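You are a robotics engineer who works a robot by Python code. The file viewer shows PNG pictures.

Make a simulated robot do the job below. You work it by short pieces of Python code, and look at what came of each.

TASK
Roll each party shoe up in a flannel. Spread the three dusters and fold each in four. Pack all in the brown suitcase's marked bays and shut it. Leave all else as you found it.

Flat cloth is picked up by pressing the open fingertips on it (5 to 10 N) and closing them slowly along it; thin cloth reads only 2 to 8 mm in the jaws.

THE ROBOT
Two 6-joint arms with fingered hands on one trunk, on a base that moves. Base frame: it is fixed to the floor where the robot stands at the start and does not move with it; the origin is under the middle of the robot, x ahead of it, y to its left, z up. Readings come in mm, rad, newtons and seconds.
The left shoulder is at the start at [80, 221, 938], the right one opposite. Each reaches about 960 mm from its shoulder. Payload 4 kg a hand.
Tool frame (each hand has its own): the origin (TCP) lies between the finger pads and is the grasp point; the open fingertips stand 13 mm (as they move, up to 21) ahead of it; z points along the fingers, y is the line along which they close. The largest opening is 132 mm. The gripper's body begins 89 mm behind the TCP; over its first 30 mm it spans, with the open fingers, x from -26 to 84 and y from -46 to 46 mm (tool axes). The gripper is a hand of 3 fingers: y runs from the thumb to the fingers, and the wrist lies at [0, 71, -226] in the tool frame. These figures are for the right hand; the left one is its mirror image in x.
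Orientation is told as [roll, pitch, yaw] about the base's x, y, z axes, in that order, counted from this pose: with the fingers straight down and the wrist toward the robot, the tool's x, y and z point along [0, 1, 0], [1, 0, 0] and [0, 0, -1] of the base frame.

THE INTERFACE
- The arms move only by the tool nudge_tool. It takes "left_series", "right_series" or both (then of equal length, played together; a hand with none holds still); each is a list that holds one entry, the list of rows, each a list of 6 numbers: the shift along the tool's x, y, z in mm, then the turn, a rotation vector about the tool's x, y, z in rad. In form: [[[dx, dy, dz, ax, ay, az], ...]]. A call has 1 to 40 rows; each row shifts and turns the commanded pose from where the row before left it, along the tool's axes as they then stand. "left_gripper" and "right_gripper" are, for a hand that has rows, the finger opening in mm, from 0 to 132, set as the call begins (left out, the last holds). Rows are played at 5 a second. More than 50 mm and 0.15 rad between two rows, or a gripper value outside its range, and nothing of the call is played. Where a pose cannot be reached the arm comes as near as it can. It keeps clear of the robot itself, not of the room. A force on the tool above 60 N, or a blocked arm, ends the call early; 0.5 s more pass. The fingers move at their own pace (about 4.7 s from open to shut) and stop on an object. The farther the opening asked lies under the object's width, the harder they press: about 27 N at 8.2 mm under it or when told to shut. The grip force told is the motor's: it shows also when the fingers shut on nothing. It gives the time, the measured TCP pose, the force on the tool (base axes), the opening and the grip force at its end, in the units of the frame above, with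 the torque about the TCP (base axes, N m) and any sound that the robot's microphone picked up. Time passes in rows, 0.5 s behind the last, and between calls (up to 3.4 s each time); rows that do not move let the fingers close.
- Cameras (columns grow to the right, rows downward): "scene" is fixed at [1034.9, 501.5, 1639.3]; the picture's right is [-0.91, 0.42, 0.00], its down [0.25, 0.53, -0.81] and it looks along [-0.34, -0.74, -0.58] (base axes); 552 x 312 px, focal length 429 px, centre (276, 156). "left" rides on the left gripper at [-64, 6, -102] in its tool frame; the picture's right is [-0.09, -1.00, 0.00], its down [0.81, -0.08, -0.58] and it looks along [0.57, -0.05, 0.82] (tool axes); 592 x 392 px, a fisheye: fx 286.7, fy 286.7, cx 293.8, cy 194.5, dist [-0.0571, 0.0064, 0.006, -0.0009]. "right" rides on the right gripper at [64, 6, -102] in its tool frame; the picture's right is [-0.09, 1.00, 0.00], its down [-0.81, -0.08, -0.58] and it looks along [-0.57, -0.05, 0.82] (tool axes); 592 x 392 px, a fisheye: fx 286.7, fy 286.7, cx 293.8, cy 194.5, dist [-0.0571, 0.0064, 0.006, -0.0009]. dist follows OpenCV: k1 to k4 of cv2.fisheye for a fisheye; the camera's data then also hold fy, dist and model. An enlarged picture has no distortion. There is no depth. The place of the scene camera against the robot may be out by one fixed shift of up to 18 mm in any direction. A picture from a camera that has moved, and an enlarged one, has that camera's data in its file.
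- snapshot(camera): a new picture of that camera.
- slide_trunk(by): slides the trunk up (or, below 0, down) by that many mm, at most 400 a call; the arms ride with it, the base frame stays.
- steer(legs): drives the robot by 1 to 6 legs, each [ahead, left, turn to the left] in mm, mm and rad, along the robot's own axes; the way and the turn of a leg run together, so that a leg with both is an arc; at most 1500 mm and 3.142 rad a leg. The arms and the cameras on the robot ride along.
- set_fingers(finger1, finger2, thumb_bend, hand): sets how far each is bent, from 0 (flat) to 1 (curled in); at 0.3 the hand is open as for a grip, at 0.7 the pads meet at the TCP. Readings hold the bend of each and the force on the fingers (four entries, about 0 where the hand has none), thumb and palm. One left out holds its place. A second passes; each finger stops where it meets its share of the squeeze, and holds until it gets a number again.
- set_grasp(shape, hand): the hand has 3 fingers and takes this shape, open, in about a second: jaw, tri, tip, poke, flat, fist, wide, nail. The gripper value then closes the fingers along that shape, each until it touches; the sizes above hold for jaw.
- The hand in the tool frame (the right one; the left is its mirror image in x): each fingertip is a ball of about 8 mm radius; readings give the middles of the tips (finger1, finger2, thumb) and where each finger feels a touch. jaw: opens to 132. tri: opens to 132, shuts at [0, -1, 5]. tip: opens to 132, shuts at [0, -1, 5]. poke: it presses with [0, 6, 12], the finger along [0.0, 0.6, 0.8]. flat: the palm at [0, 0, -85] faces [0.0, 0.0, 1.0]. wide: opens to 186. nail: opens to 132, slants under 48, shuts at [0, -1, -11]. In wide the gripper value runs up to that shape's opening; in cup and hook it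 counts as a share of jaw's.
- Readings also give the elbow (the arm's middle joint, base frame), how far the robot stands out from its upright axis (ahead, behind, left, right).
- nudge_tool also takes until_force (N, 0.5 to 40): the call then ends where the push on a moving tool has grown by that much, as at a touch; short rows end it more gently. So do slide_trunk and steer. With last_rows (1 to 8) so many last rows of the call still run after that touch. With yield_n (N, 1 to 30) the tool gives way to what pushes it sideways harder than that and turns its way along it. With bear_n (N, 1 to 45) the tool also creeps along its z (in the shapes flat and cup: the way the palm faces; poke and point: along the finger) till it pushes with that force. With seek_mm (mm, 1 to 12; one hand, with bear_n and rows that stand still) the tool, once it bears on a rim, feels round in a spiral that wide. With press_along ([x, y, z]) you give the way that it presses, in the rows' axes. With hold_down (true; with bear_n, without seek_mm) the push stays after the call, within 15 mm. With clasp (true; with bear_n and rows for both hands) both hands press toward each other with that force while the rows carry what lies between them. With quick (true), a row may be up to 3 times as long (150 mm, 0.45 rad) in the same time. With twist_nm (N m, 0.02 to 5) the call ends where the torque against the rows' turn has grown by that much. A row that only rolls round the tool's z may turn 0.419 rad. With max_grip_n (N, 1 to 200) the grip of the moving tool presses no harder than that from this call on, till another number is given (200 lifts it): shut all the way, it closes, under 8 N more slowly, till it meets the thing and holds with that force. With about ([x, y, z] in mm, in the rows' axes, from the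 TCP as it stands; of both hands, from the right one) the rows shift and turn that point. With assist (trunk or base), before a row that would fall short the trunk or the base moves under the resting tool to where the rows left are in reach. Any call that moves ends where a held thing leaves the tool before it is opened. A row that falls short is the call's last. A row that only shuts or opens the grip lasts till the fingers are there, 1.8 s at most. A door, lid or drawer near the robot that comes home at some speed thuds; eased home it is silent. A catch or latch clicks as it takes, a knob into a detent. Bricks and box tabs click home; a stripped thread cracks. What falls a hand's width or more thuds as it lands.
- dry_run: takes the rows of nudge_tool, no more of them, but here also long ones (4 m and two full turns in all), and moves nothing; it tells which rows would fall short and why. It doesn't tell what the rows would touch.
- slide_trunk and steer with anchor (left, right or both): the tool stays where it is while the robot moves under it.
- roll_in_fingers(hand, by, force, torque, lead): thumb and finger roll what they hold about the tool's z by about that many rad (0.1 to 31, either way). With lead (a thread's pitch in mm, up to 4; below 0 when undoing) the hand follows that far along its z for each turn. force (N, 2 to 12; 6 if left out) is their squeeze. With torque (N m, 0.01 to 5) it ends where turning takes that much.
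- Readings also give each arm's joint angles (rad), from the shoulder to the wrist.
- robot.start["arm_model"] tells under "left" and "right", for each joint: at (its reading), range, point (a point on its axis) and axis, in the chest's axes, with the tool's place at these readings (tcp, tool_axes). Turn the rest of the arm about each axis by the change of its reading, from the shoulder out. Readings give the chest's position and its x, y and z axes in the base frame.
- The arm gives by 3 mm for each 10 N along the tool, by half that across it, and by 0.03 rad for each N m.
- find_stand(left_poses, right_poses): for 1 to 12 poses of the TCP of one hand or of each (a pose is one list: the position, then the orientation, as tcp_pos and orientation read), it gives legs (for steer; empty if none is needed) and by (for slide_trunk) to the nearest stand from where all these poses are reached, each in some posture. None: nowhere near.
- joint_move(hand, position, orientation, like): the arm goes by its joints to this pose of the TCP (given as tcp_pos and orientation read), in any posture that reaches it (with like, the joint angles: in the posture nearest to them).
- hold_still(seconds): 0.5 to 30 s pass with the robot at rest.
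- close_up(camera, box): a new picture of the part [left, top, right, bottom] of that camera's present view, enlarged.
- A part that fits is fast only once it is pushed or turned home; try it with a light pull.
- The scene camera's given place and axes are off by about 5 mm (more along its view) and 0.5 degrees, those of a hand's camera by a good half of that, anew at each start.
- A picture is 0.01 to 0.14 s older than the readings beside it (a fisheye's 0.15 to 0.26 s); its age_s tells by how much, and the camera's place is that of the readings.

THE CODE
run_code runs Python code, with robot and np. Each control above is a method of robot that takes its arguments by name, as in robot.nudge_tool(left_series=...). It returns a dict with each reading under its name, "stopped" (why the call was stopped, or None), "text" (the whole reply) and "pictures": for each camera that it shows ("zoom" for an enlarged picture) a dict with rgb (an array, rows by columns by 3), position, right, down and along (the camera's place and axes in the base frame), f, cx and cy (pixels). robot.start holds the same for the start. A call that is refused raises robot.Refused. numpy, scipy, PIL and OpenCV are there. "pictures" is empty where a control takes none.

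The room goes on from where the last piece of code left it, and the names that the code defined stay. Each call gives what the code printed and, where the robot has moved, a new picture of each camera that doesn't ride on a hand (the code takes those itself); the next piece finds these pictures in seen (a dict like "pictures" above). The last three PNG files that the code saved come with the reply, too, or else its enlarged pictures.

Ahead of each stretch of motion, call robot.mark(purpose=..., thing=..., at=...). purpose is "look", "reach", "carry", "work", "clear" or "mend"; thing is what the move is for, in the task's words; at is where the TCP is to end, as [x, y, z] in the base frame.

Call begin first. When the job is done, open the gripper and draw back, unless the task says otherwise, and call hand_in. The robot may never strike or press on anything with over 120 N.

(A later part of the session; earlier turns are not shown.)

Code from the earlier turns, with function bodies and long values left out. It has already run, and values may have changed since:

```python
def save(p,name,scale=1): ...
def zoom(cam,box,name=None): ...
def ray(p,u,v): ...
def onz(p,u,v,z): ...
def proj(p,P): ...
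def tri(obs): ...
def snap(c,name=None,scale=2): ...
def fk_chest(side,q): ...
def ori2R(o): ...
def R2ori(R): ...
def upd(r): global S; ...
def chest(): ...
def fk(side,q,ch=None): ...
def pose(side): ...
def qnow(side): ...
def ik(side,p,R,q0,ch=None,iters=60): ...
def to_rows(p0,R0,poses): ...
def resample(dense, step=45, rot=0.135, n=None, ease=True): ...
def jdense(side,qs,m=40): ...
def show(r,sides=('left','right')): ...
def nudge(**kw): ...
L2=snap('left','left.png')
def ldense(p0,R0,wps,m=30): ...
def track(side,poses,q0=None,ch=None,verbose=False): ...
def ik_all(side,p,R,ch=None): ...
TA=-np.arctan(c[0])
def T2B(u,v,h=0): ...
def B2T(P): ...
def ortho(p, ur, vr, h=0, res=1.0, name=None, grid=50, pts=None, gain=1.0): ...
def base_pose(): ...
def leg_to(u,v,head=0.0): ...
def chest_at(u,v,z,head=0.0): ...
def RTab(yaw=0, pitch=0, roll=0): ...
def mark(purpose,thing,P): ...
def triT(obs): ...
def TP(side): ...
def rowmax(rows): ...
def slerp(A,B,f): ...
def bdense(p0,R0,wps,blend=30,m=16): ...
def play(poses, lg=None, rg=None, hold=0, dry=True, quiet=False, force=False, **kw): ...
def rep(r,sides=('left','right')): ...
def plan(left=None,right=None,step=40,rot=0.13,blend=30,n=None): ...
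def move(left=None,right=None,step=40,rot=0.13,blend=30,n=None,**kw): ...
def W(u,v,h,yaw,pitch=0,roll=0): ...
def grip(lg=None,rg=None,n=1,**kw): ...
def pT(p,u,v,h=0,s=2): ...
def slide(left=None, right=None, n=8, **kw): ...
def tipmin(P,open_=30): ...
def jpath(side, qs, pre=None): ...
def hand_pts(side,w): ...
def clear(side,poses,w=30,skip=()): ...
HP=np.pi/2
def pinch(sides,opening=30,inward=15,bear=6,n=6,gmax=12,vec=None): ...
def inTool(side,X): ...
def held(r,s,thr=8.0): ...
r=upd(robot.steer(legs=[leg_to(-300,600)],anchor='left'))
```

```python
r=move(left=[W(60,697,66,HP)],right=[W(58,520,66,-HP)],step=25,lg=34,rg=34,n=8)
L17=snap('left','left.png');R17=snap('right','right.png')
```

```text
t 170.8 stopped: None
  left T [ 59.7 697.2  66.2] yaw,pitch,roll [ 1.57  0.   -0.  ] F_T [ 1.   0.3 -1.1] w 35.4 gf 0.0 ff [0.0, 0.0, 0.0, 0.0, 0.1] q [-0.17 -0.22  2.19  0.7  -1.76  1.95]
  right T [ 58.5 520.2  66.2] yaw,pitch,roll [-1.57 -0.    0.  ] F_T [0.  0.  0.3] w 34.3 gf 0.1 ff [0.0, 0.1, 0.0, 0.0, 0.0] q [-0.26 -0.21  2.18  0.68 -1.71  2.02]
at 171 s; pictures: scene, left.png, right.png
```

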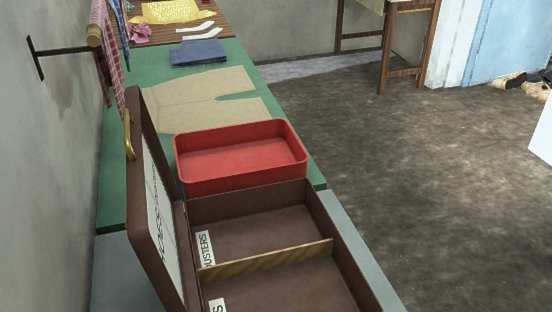

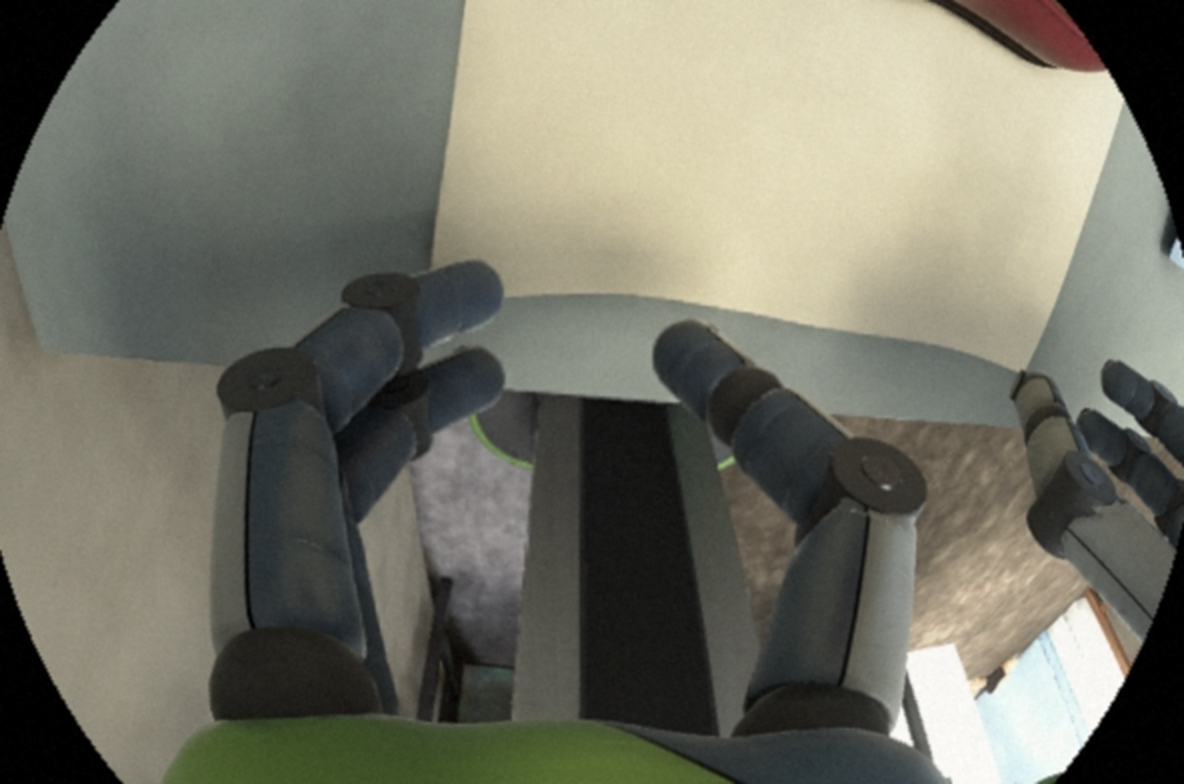

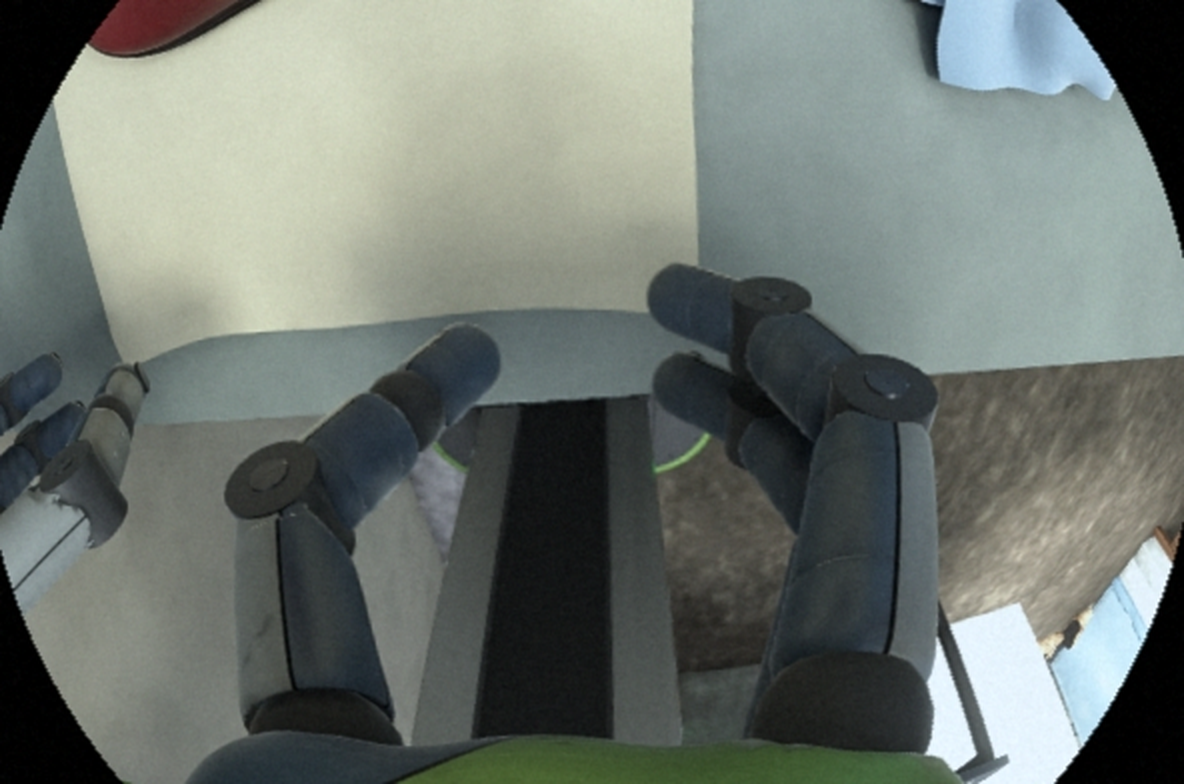

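```python
print('L',[pT(L17,*x,2) for x in [(433,250),(510,297),(600,294),(680,300),(900,336),(1025,371)]])
print('R',[pT(R17,*x,2) for x in [(698,255),(640,312),(550,308),(460,314),(220,336),(135,365)]])
print('shoe',[pT(L17,*x,3) for x in [(935,3),(1050,67)]],[pT(R17,*x,3) for x in [(130,57),(200,36),(258,3)]])
```

```text
L [array([ 56.7, 746.3,   2. ]), array([ 41.4, 720.9,   2. ]), array([ 44.9, 692. ,   2. ]), array([ 45.5, 665.8,   2. ]), array([ 42.5, 577.5,   2. ]), array([ 35.5, 495.2,   2. ])]
R [array([ 53.2, 485.9,   2. ]), array([ 34.2, 505.3,   2. ]), array([ 38.3, 534.4,   2. ]), array([ 39.4, 564.7,   2. ]), array([ 44. , 668.4,   2. ]), array([ 37.5, 732.4,   2. ])]
shoe [array([165.1, 597.9,   3. ]), array([164. , 540.4,   3. ])] [array([164.6, 674.4,   3. ]), array([158. , 638.6,   3. ]), array([160.2, 613.2,   3. ])]
at 171 s; pictures: none, as the robot has not moved
```

```python
r=move(left=[W(52,708,17,HP)],right=[W(46,523,17,-HP)],step=16)
mark('work','cream flannel, near edge',T2B(52,692,15))
r=pinch(['left','right'],opening=34,inward=16,bear=7)
ok=held(r,'left') and held(r,'right'); print(ok)
if ok:
    mark('work','cream flannel over the shoe',T2B(236,690,38))
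    r=move(left=[W(55,692,37,HP),W(76,691,64,HP)],right=[W(49,539,38,-HP),W(70,538,67,-HP)],step=14)
    print(r['left_fingertips'],r['right_fingertips'],held(r,'left'),held(r,'right'))
L17=snap('left','left.png');R17=snap('right','right.png')
```

```text
t 172.3 stopped: None
  left T [ 52.  707.3  17.2] yaw,pitch,roll [ 1.57  0.   -0.  ] F_T [ 0.6 -0.  -0.7] w 35.4 gf 0.2 ff [0.0, 0.0, 0.0, 0.0, 0.0] q [-0.14 -0.28  2.08  0.7  -1.67  1.83]
  right T [ 45.1 522.8  16.9] yaw,pitch,roll [-1.57  0.   -0.01] F_T [ 0.2  0.1 -0.3] w 34.3 gf 0.0 ff [0.1, 0.0, 0.0, 0.0, 0.0] q [-0.29 -0.27  2.08  0.66 -1.58  1.94]
t 176.2 stopped: None
  left T [ 52.5 691.   15.2] yaw,pitch,roll [ 1.57 -0.    0.  ] F_T [ 1.  -0.9  6.8] w 0.0 gf 11.8 ff [0.0, 0.0, 0.0, 0.0, 0.0] q [-0.2  -0.27  2.07  0.68 -1.62  1.87]
  right T [ 45.8 539.9  15. ] yaw,pitch,roll [-1.57 -0.   -0.  ] F_T [0.1 0.8 6.7] w 0.0 gf 12.2 ff [0.0, 0.0, 0.1, 0.0, 0.0] q [-0.35 -0.26  2.06  0.65 -1.54  1.98]
  > left_mean force: [1.02, 0.9, 7.9]
  > right_mean force: [0.19, 0.58, 8.12]
  left [[-13.2, 3.1, 4.7], [11.9, 5.1, 5.9], [0.8, -12.2, 4.3]]
  right [[11.4, 7.3, 5.3], [-11.5, 0.7, 5.0], [-0.7, -5.8, 4.9]]
True
t 178.6 stopped: None
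  left T [ 76.  691.4  60.9] yaw,pitch,roll [1.57 0.   0.  ] F_T [ 0.2  0.4 -2.1] w 0.0 gf 12.2 ff [0.1, 0.1, 0.0, 0.0, 0.0] q [-0.18 -0.18  2.13  0.7  -1.75  1.96]
  right T [ 69.6 536.8  63.7] yaw,pitch,roll [-1.57  0.   -0.01] F_T [-0.3  0.5 -0.1] w 0.0 gf 12.1 ff [0.0, 0.0, 0.1, 0.0, 0.0] q [-0.31 -0.17  2.13  0.66 -1.69  2.05]
[[-11.9, 1.5, 3.7], [12.0, -1.3, 4.9], [0.1, -8.0, 4.0]] [[11.8, 5.8, 5.4], [-11.5, 0.7, 5.0], [0.3, -4.6, 4.4]] True True
at 179 s; pictures: scene, left.png, right.png
```

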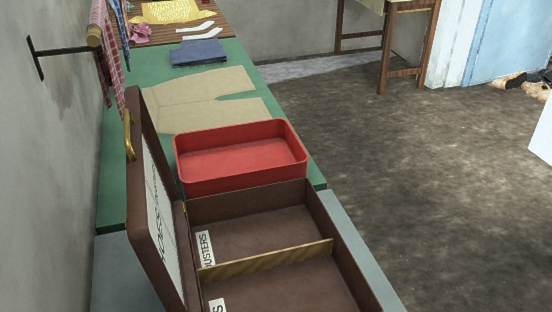

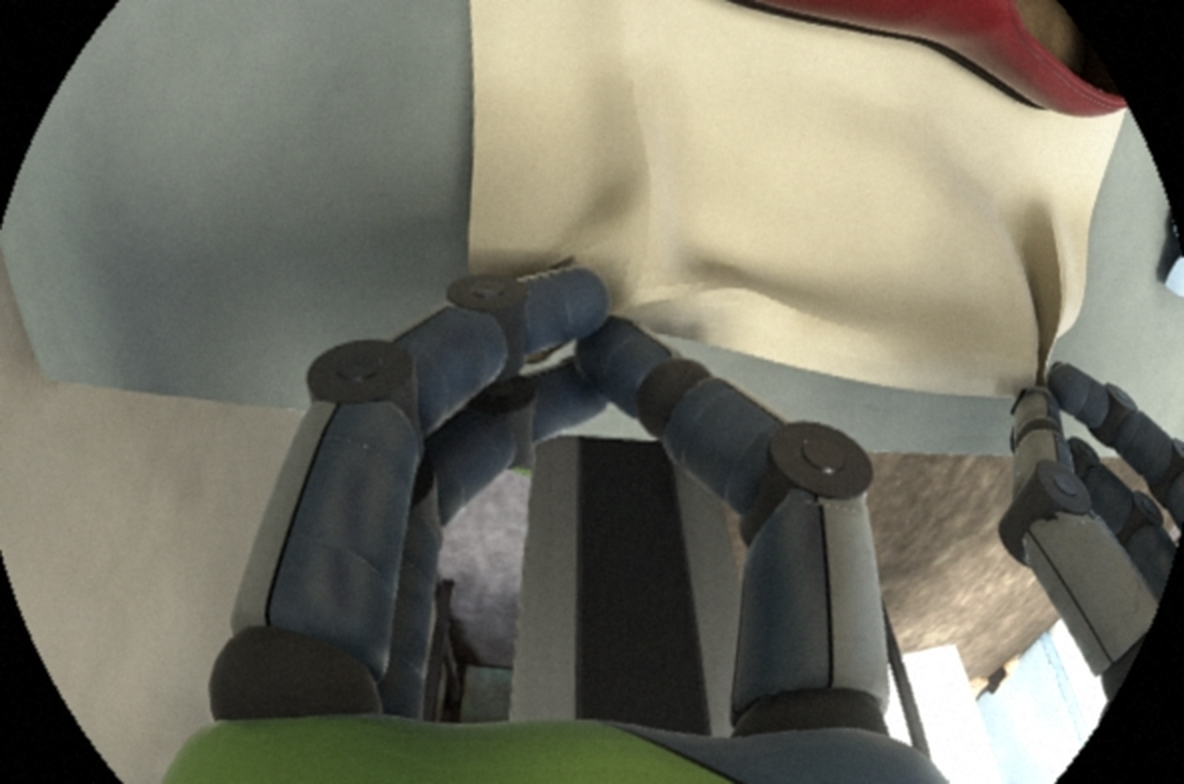

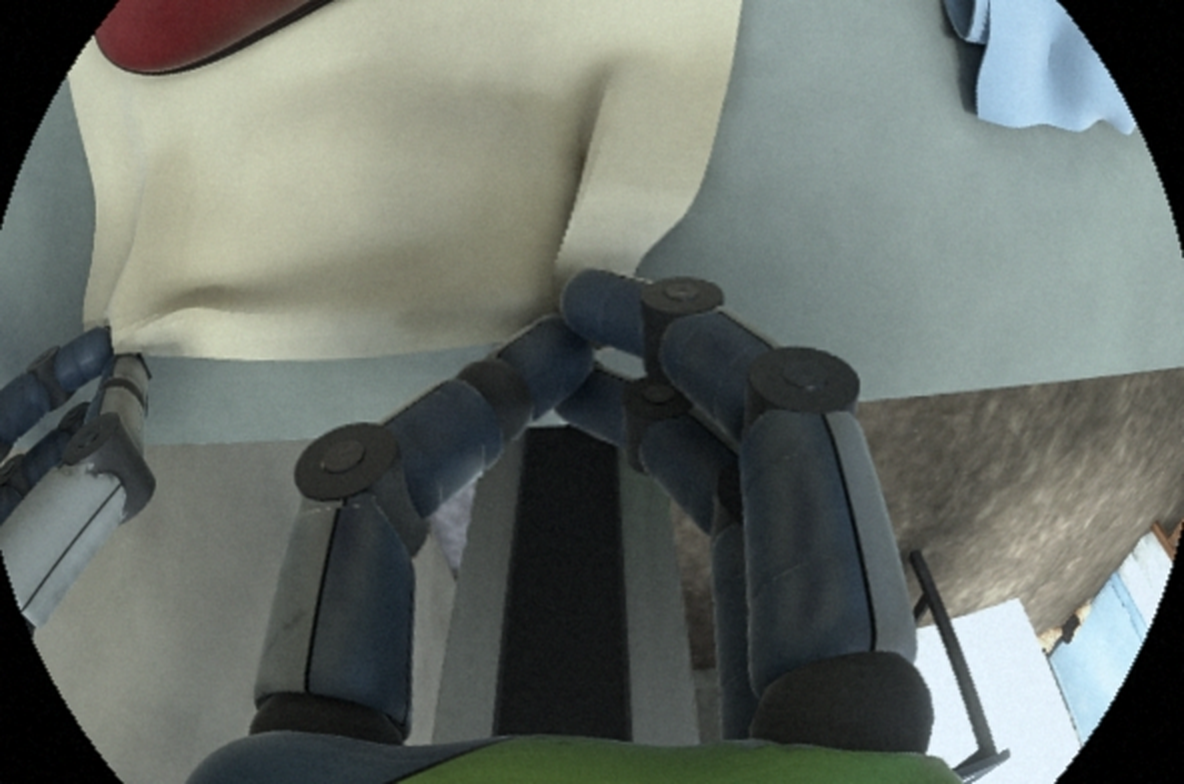

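```python
wl=[W(112,690,92,HP,0.08),W(168,688,100,HP,0.25),W(212,686,76,HP,0.45),W(228,685,52,HP,0.6),W(238,685,39,HP,0.7)]
wr=[W(108,536,98,-HP,0.08),W(168,534,106,-HP,0.25),W(213,533,82,-HP,0.45),W(229,533,57,-HP,0.6),W(239,533,42,-HP,0.7)]
r=move(wl,wr,step=18)
L17=snap('left','left.png');R17=snap('right','right.png')
```

```text
t 181.8 stopped: None
  left T [238.3 685.3  38.5] yaw,pitch,roll [1.57 0.69 0.  ] F_T [0.7 0.4 0.4] w 0.0 gf 11.8 ff [0.1, 0.0, 0.0, 0.1, 0.0] q [-0.1   0.71  0.68  0.81 -1.89  1.99]
  right T [239.4 532.9  42. ] yaw,pitch,roll [-1.57  0.7   0.01] F_T [ 0.1 -0.4  1.7] w 0.0 gf 12.0 ff [0.0, 0.0, 0.0, 0.0, 0.1] q [-0.14  0.74  0.64  0.83 -1.85  2.01]
at 182 s; pictures: scene, left.png, right.png
```

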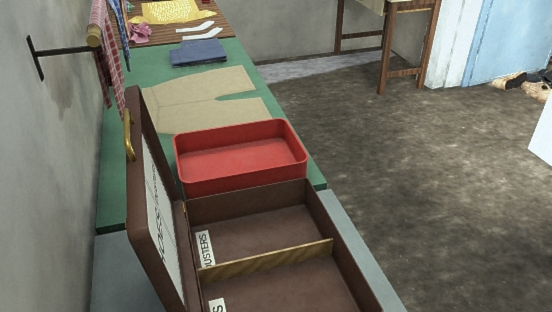

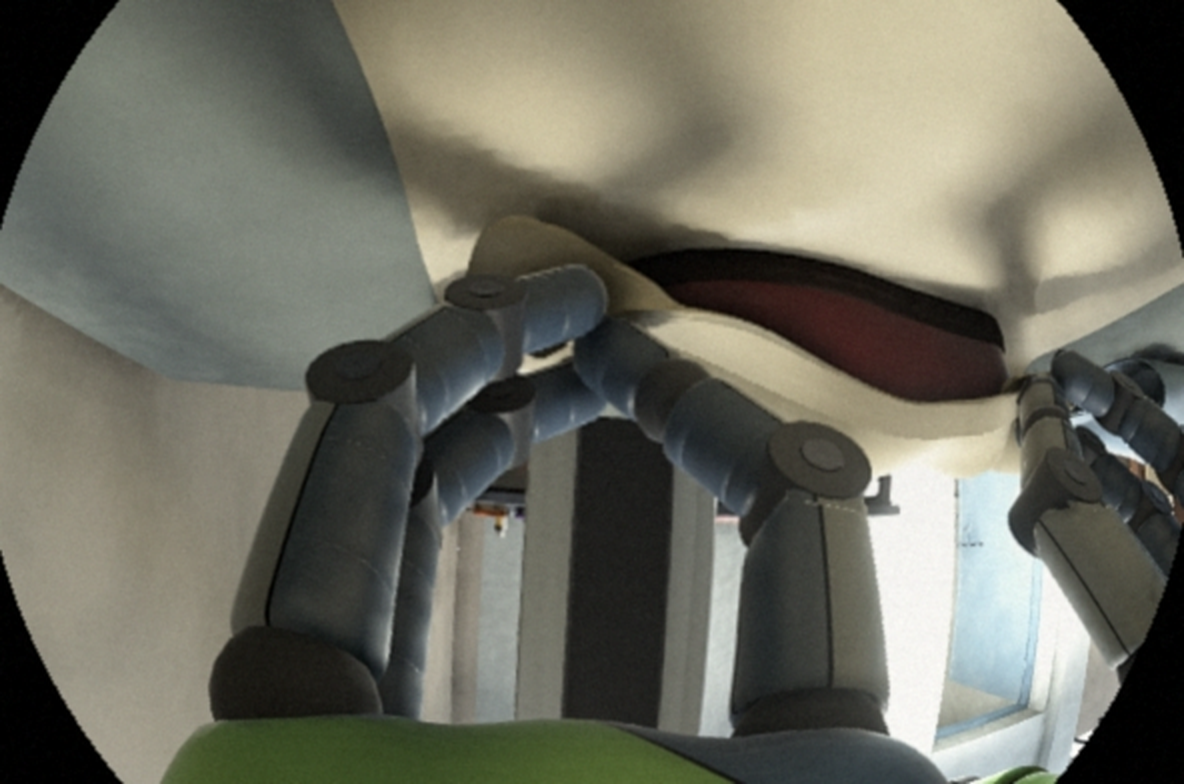

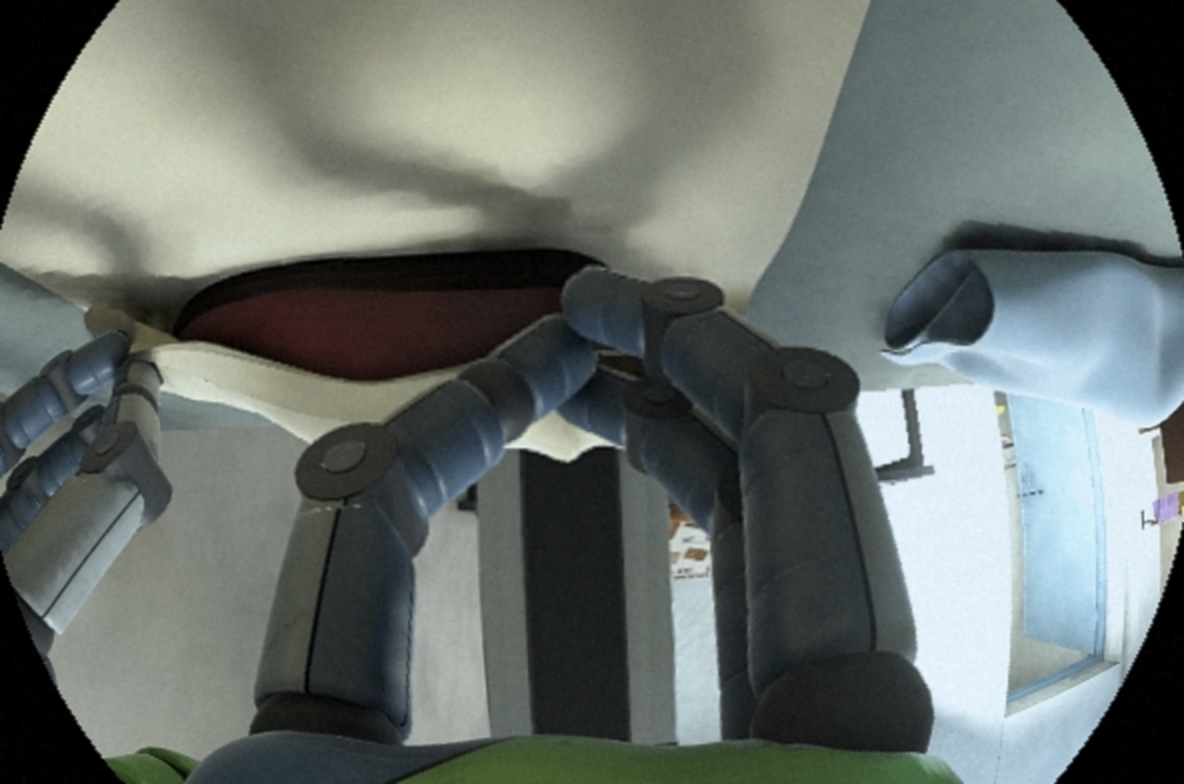

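```python
mark('clear','cream flannel',T2B(262,690,60))
r=grip(lg=34,rg=34,n=3)
mark('reach','cream flannel, far edge',T2B(365,702,65))
r=move([W(262,688,58,HP,0.5),W(330,698,78,HP,0.1),W(365,702,65,HP,0)],[W(264,530,60,-HP,0.5),W(330,522,78,-HP,0.1),W(365,518,65,-HP,0)],step=25)
L18=snap('left','left.png');R18=snap('right','right.png')
```

```text
t 184.0 stopped: None
  left T [237.9 684.7  38.6] yaw,pitch,roll [1.57 0.69 0.  ] F_T [ 1.2  1.3 -0.4] w 34.5 gf 0.1 ff [0.0, 0.0, 0.0, 0.0, 0.0] q [-0.1   0.7   0.7   0.81 -1.89  2.  ]
  right T [239.5 532.5  42.2] yaw,pitch,roll [-1.57  0.7   0.01] F_T [ 0.3 -1.1  0.3] w 33.3 gf 0.1 ff [0.1, 0.0, 0.0, 0.0, 0.1] q [-0.14  0.73  0.65  0.83 -1.85  2.02]
  > left_mean force: [1.07, 1.08, 0.08]
  > right_mean force: [0.2, -0.75, 0.71]
t 185.9 stopped: None
  left T [364.7 703.   65.1] yaw,pitch,roll [1.57 0.01 0.  ] F_T [ 0.5 -0.  -0.6] w 34.5 gf 0.0 ff [0.0, 0.0, 0.0, 0.0, 0.0] q [-0.07  0.59  1.12  0.7  -1.64  1.73]
  right T [364.2 518.1  64.6] yaw,pitch,roll [-1.57  0.   -0.01] F_T [-0.1 -0.2  0.1] w 33.3 gf 0.0 ff [0.0, 0.0, 0.0, 0.1, 0.1] q [-0.13  0.6   1.11  0.68 -1.6   1.76]
at 186 s; pictures: scene, left.png, right.png
```

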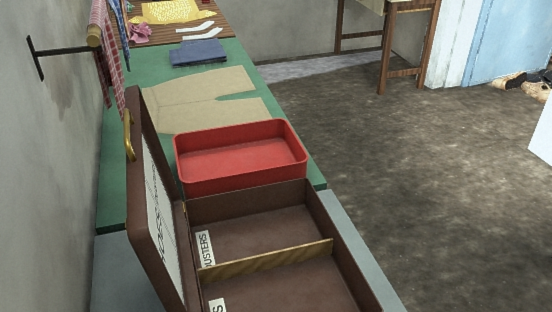

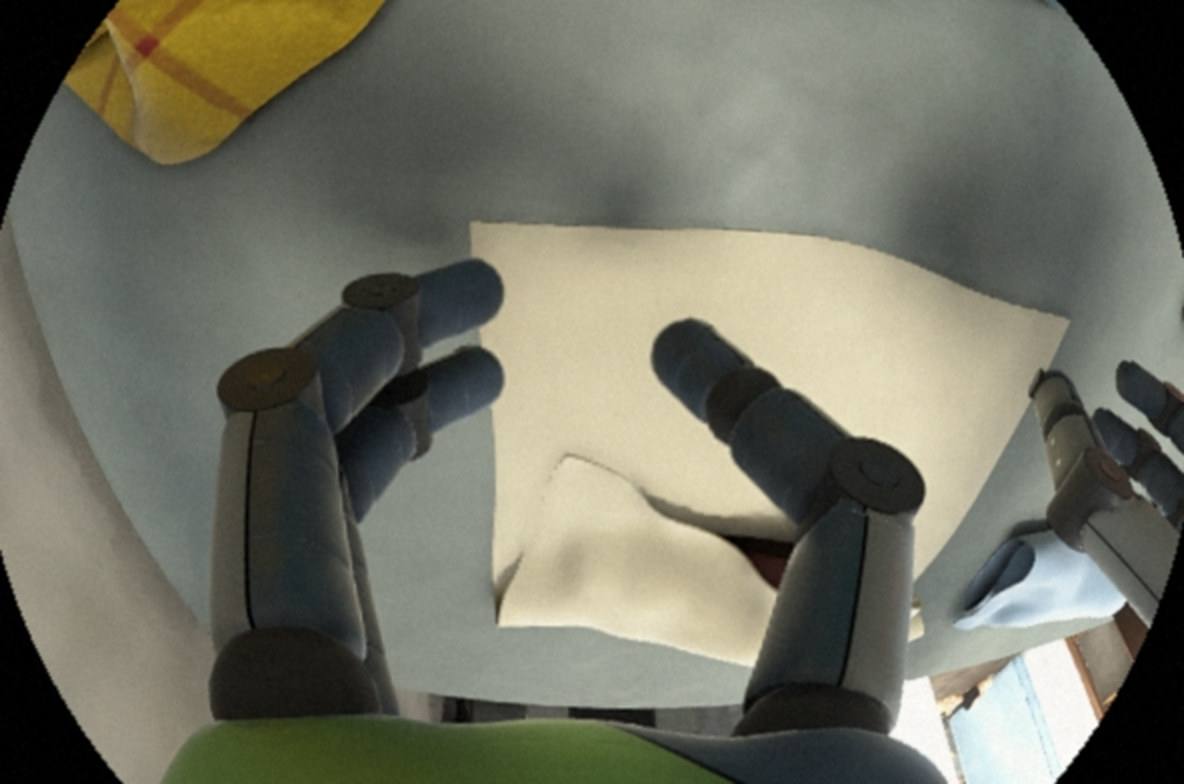

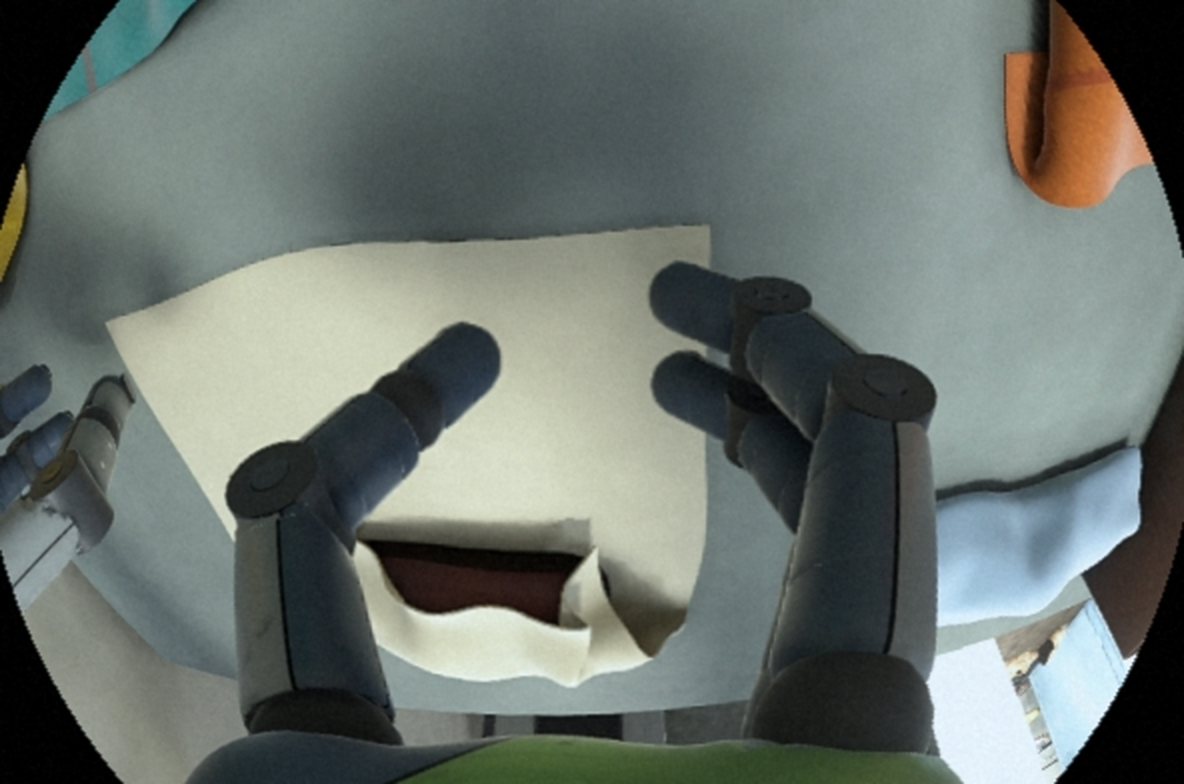

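```python
EL=[pT(L18,*x,2) for x in [(470,222),(560,226),(640,229),(830,238),(1070,321)]]; print('L',EL,pT(L18,474,270,2))
ER=[pT(R18,*x,2) for x in [(711,226),(620,232),(530,238),(330,247),(105,323)]]; print('R',ER)
print('shoe',pT(R18,380,541,3),pT(R18,560,556,3),pT(L18,760,539,3))
```

```text
L [array([371.6, 740. ,   2. ]), array([372.1, 712.4,   2. ]), array([373.5, 688.2,   2. ]), array([380.1, 625.9,   2. ]), array([370.9, 485.9,   2. ])] [355.4 738.6   2. ]
R [array([368.5, 479. ,   2. ]), array([368.5, 507.1,   2. ]), array([369.4, 534.5,   2. ]), array([377. , 600.8,   2. ]), array([369.9, 732.9,   2. ])]
shoe [234.8 628.9   3. ] [220.3 544.2   3. ] [235.4 610.2   3. ]
at 186 s; pictures: none, as the robot has not moved
```

```python
r=move(left=[W(366,702,17,HP)],right=[W(362,516,17,-HP)],step=16)
mark('work','cream flannel, far edge',T2B(366,686,15))
r=pinch(['left','right'],opening=34,inward=16,bear=7.5)
ok=held(r,'left') and held(r,'right'); print(ok)
if ok:
    mark('work','cream flannel round the shoe',T2B(138,690,28))
    r=move(left=[W(362,686,37,HP),W(340,686,72,HP,-0.15)],right=[W(358,532,37,-HP),W(336,532,72,-HP,-0.15)],step=14)
    print(r['left_fingertips'],r['right_fingertips'],held(r,'left'),held(r,'right'))
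L18=snap('left','left.png');R18=snap('right','right.png')
```

```text
t 187.3 stopped: None
  left T [366.3 701.9  16.6] yaw,pitch,roll [ 1.57 -0.   -0.  ] F_T [ 0.2 -0.2 -0.9] w 34.5 gf 0.0 ff [0.0, 0.0, 0.0, 0.0, 0.0] q [-0.07  0.6   0.97  0.7  -1.52  1.63]
  right T [362.  516.4  17. ] yaw,pitch,roll [-1.57  0.    0.01] F_T [-0.1 -0.   0.1] w 33.3 gf 0.0 ff [0.0, 0.0, 0.1, 0.1, 0.0] q [-0.12  0.6   0.98  0.7  -1.5   1.66]
t 191.3 stopped: None
  left T [366.7 685.4  14.6] yaw,pitch,roll [ 1.57 -0.   -0.  ] F_T [ 1.1 -1.   8.1] w 0.0 gf 11.9 ff [0.9, 0.1, 0.0, 0.0, 3.7] q [-0.1   0.61  0.94  0.7  -1.48  1.64]
  right T [362.7 533.7  15. ] yaw,pitch,roll [-1.56  0.    0.01] F_T [-0.5  2.5  7.8] w 0.0 gf 11.8 ff [0.0, 0.1, 0.1, 0.0, 0.0] q [-0.15  0.62  0.93  0.7  -1.46  1.66]
  > left_mean force: [0.87, 0.97, 9.0]
  > left_touch: [[-10.6, 4.3, 14.6], -, [1.7, -9.6, 15.2]]
  > right_mean force: [-0.07, 0.89, 7.86]
  left [[-12.3, 6.5, 5.8], [13.0, 8.7, 4.5], [-0.5, -8.2, 3.5]]
  right [[11.8, 0.6, 4.6], [-11.7, 5.9, 5.9], [0.1, -5.5, 5.1]]
True
t 193.1 stopped: None
  left T [339.1 684.8  68.2] yaw,pitch,roll [ 1.57 -0.15 -0.  ] F_T [ 0.2 -4.7 -1.2] w 0.0 gf 11.5 ff [0.1, 0.0, 0.0, 0.0, 0.0] q [-0.11  0.42  1.41  0.68 -1.58  1.72]
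  right T [334.7 533.3  68.2] yaw,pitch,roll [-1.57 -0.15 -0.  ] F_T [ 0.1  4.9 -0.3] w 0.0 gf 11.5 ff [0.1, 0.0, 0.0, 0.0, 0.1] q [-0.17  0.42  1.41  0.66 -1.55  1.76]
[[-12.0, 0.5, 3.9], [11.9, 7.7, 5.1], [0.8, -7.9, 3.5]] [[11.8, 0.6, 4.6], [-11.9, 4.5, 6.8], [0.1, -5.5, 5.1]] True True
at 193 s; pictures: scene, left.png, right.png
```

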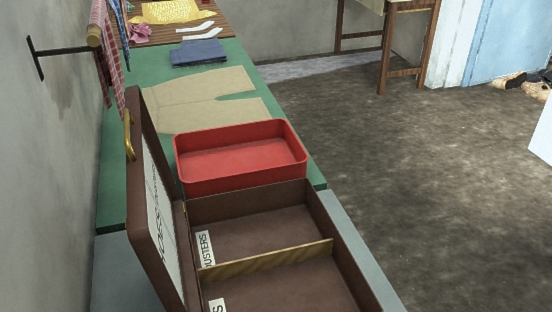

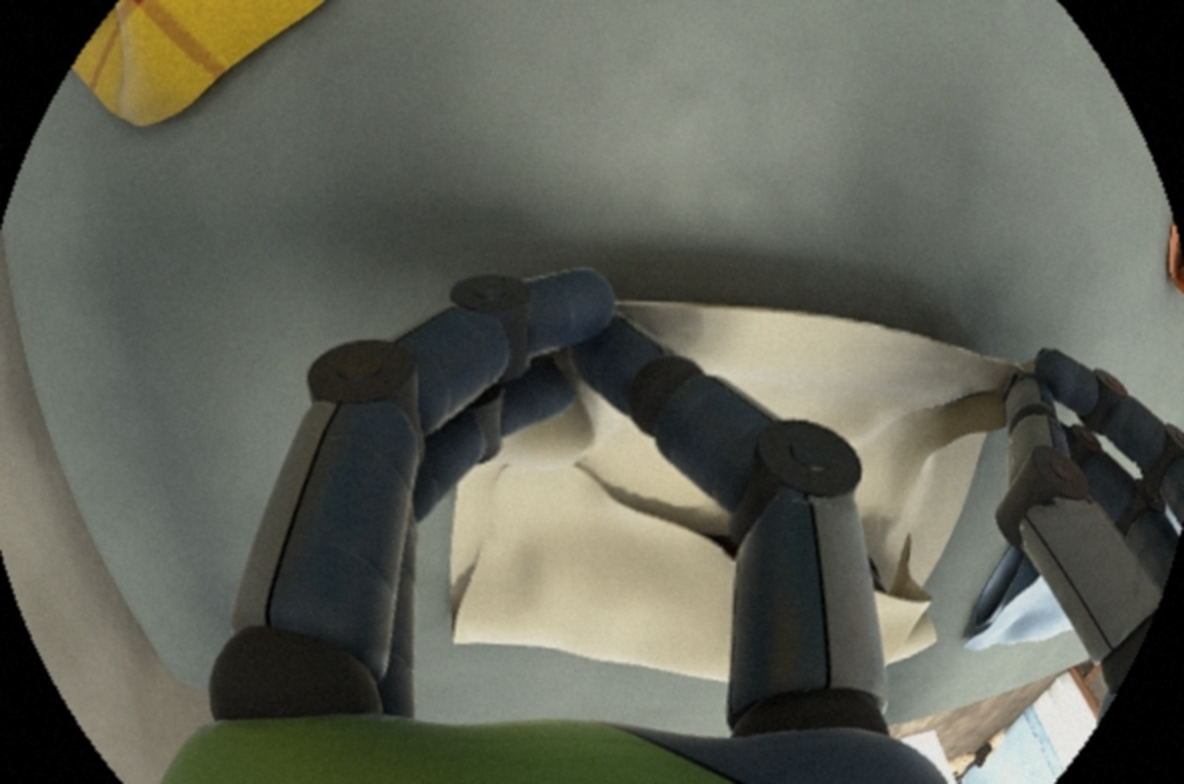

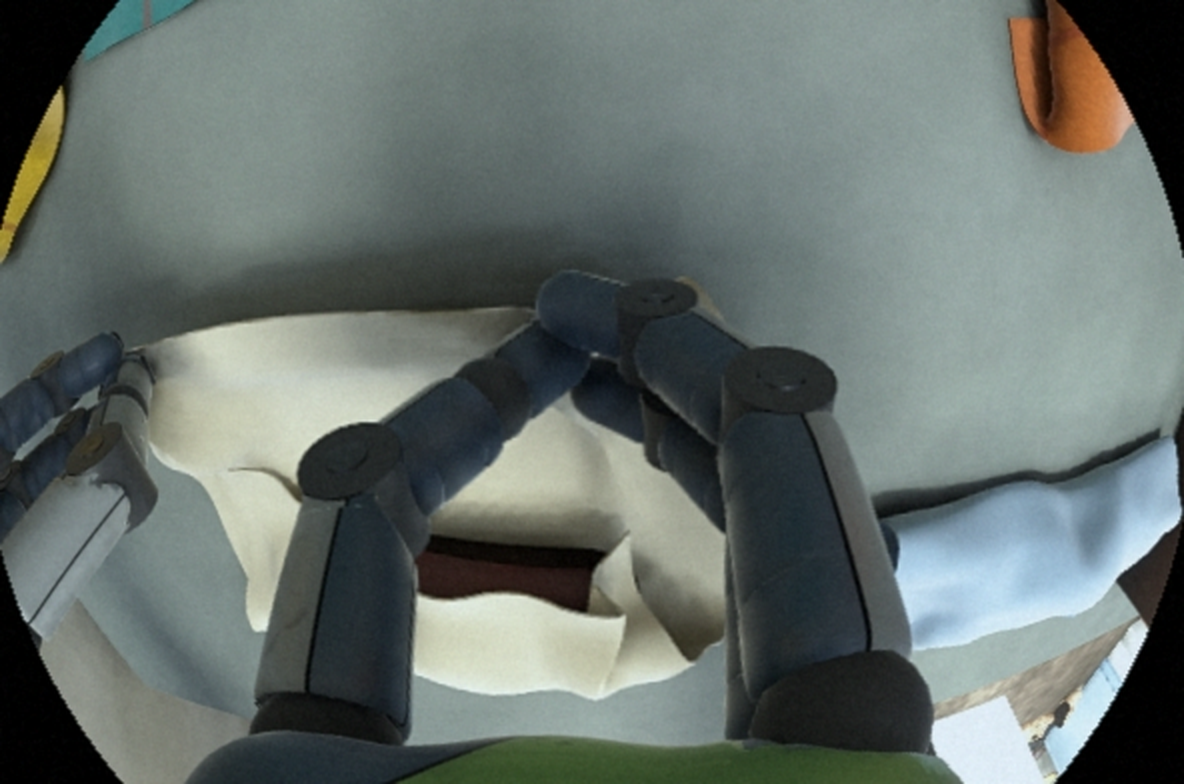

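```python
wl=[W(292,681,106,HP,-0.35),W(232,681,116,HP,-0.6),W(182,681,92,HP,-0.85),W(152,681,58,HP,-1.0),W(136,681,34,HP,-1.0)]
wr=[W(288,536,106,-HP,-0.35),W(228,536,116,-HP,-0.6),W(180,536,94,-HP,-0.85),W(150,536,62,-HP,-1.0),W(136,536,38,-HP,-1.0)]
r=move(wl,wr,step=18)
L18=snap('left','left.png');R18=snap('right','right.png')
```

```text
t 197.4 stopped: None
  left T [136.9 681.1  32.7] yaw,pitch,roll [ 1.58 -1.    0.01] F_T [ 1.3 -1.3 -0.8] w 0.0 gf 12.3 ff [0.0, 0.0, 0.1, 0.0, 0.0] q [-0.38 -0.53  2.    0.82 -0.5   1.03]
  right T [137.  535.2  36.5] yaw,pitch,roll [-1.58 -1.   -0.01] F_T [-0.1 -0.3  0.3] w 0.0 gf 12.0 ff [0.0, 0.0, 0.0, 0.1, 0.0] q [-0.5  -0.5   1.99  0.64 -0.44  1.25]
at 197 s; pictures: scene, left.png, right.png
```

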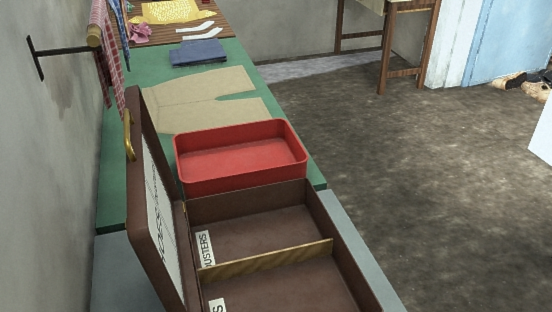

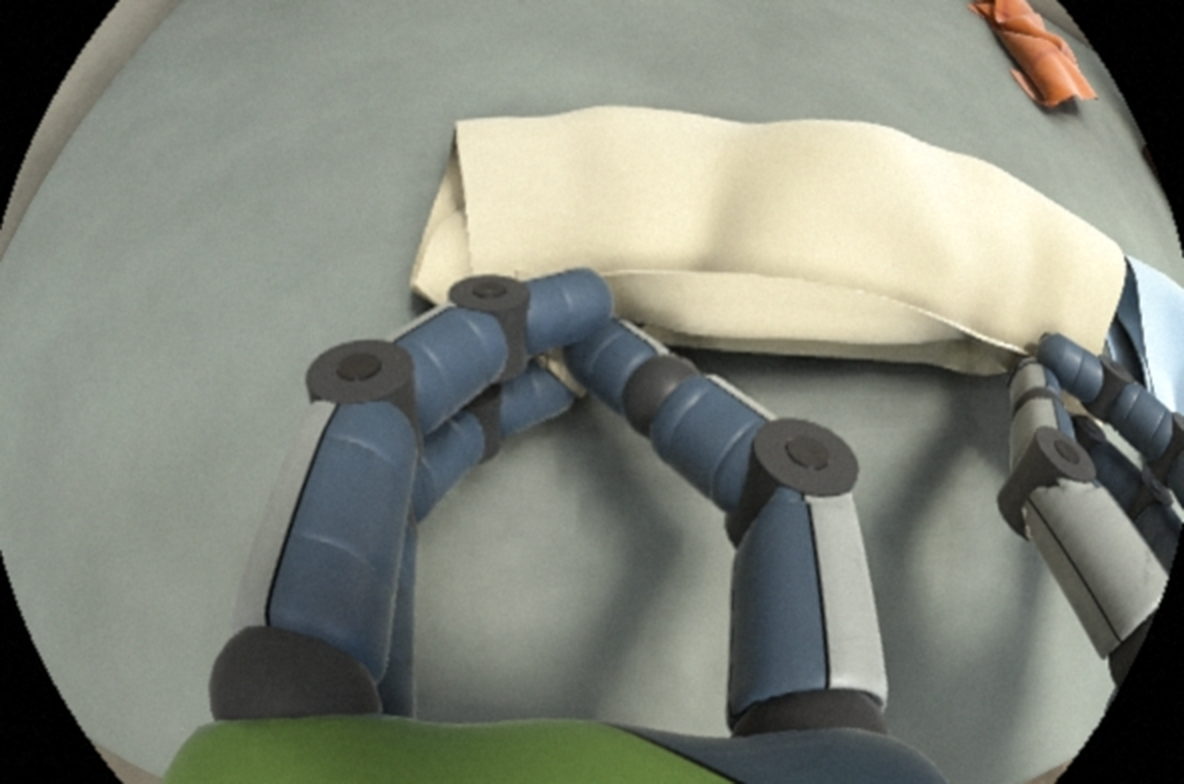

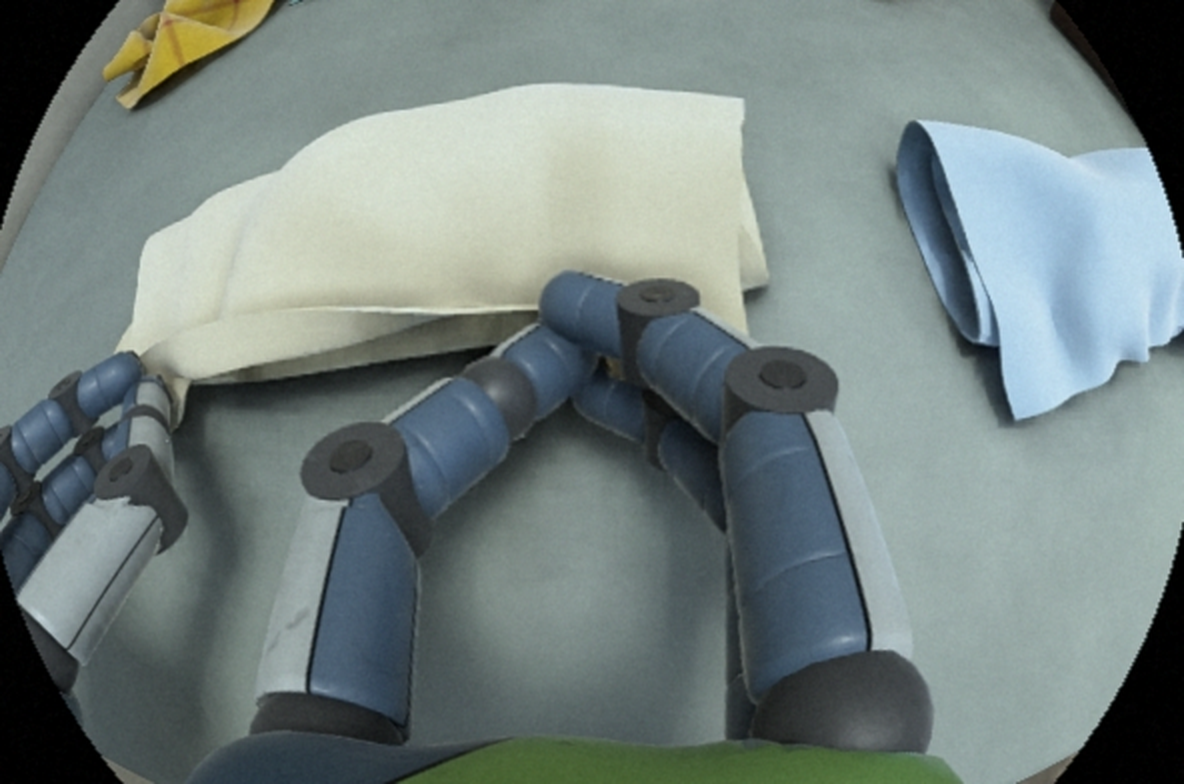

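```python
r=move(left=[W(126,681,27,HP,-1.0)],right=[W(126,536,29,-HP,-1.0)],step=6)
mark('clear','cream flannel roll',T2B(100,690,60))
r=grip(lg=34,rg=34,n=4)
mark('reach','yellow and teal dusters',T2B(400,760,190))
wl=[W(102,683,42,HP,-1.0),W(110,690,120,HP,-0.8),W(380,740,200,HP,-0.55)]
wr=[W(102,534,44,-HP,-1.0),W(110,528,120,-HP,-0.8),W(380,520,200,-HP,-0.55)]
r=move(wl,wr,step=35,blend=50)
L19=snap('left','left.png');R19=snap('right','right.png')
```

```text
t 198.8 stopped: None
  left T [126.2 681.3  27.7] yaw,pitch,roll [ 1.57 -1.    0.  ] F_T [ 2.2 -1.3 -1.7] w 0.0 gf 11.8 ff [0.0, 0.0, 0.0, 0.0, 0.1] q [-0.39 -0.55  1.99  0.86 -0.48  0.99]
  right T [126.4 536.1  29.3] yaw,pitch,roll [-1.58 -1.   -0.01] F_T [0.4 0.2 0.7] w 0.0 gf 11.4 ff [0.0, 0.0, 0.1, 0.0, 0.1] q [-0.53 -0.52  1.98  0.63 -0.4   1.26]
t 200.3 stopped: None
  left T [126.2 681.3  27.7] yaw,pitch,roll [ 1.57 -1.    0.  ] F_T [ 2.1 -0.8 -1.8] w 35.9 gf 0.1 ff [0.0, 0.1, 0.0, 0.0, 0.0] q [-0.39 -0.55  2.    0.86 -0.48  0.99]
  right T [126.1 536.   29. ] yaw,pitch,roll [-1.58 -1.   -0.01] F_T [-0.1 -0.5 -0.1] w 34.0 gf 0.1 ff [0.0, 0.0, 0.0, 0.1, 0.0] q [-0.53 -0.52  1.98  0.63 -0.4   1.27]
  > left_mean force: [1.89, -1.23, -1.82]
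  > right_mean force: [0.08, -0.2, 0.15]
t 203.3 stopped: None
  left T [380.  740.5 199.2] yaw,pitch,roll [ 1.57 -0.55 -0.  ] F_T [ 0.8 -1.1 -2.1] w 35.9 gf 0.0 ff [0.1, 0.1, 0.0, 0.1, 0.0] q [-0.01  0.38  1.78  0.7  -1.59  1.6 ]
  right T [380.2 521.3 200.6] yaw,pitch,roll [-1.57 -0.55 -0.  ] F_T [-0.5  0.2 -0.3] w 34.0 gf 0.0 ff [0.1, 0.0, 0.1, 0.0, 0.0] q [-0.16  0.4   1.75  0.61 -1.52  1.69]
at 203 s; pictures: scene, left.png, right.png
```

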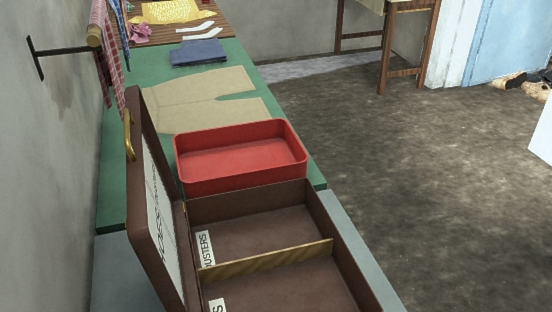

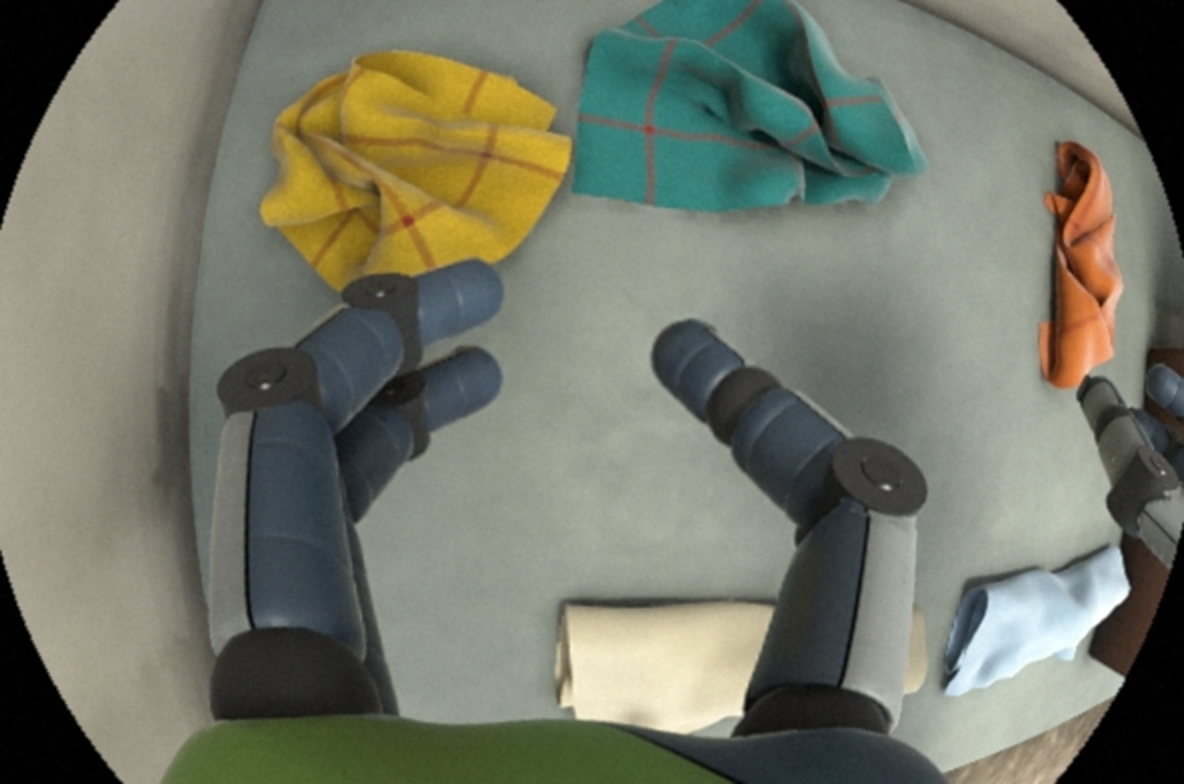

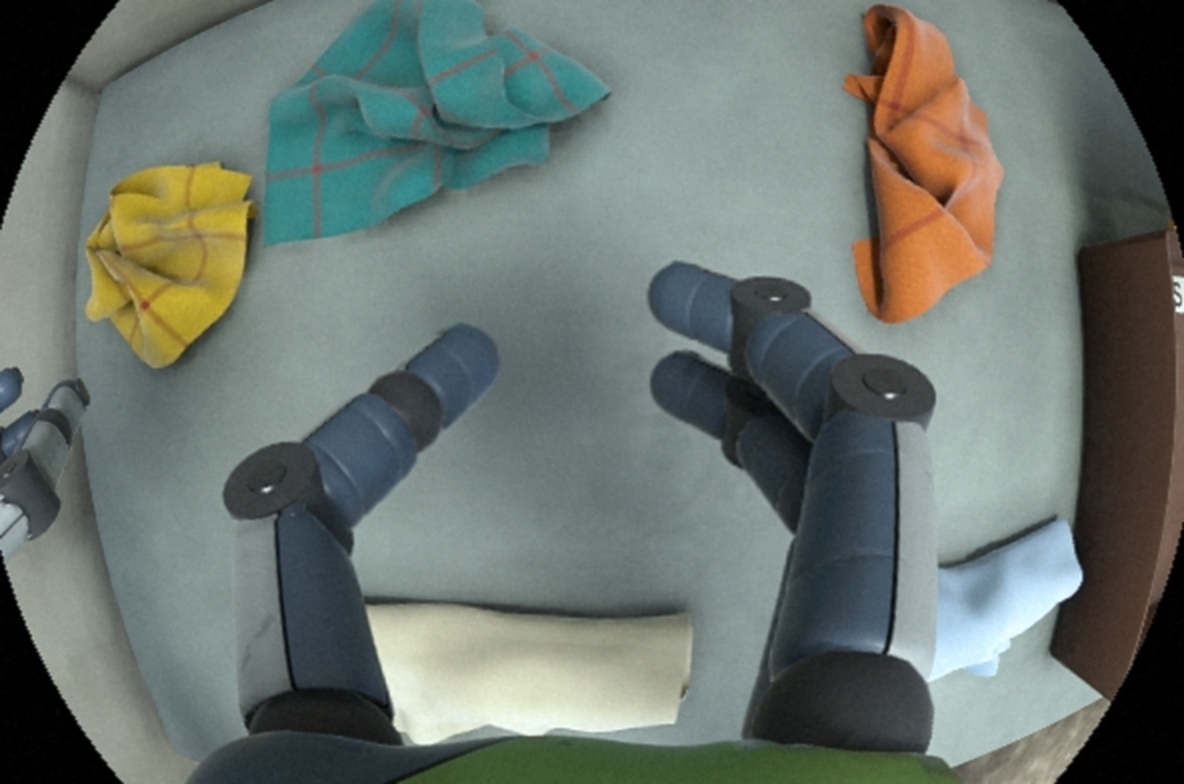

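```python
ZtR=zoom('right',[125,0,315,130],'z1.png'); ZtL=zoom('left',[278,0,470,115],'z2.png'); ZyL=zoom('left',[125,15,295,150],'z3.png')
```

```text
at 203 s; pictures: z1.png, z2.png, z3.png
```

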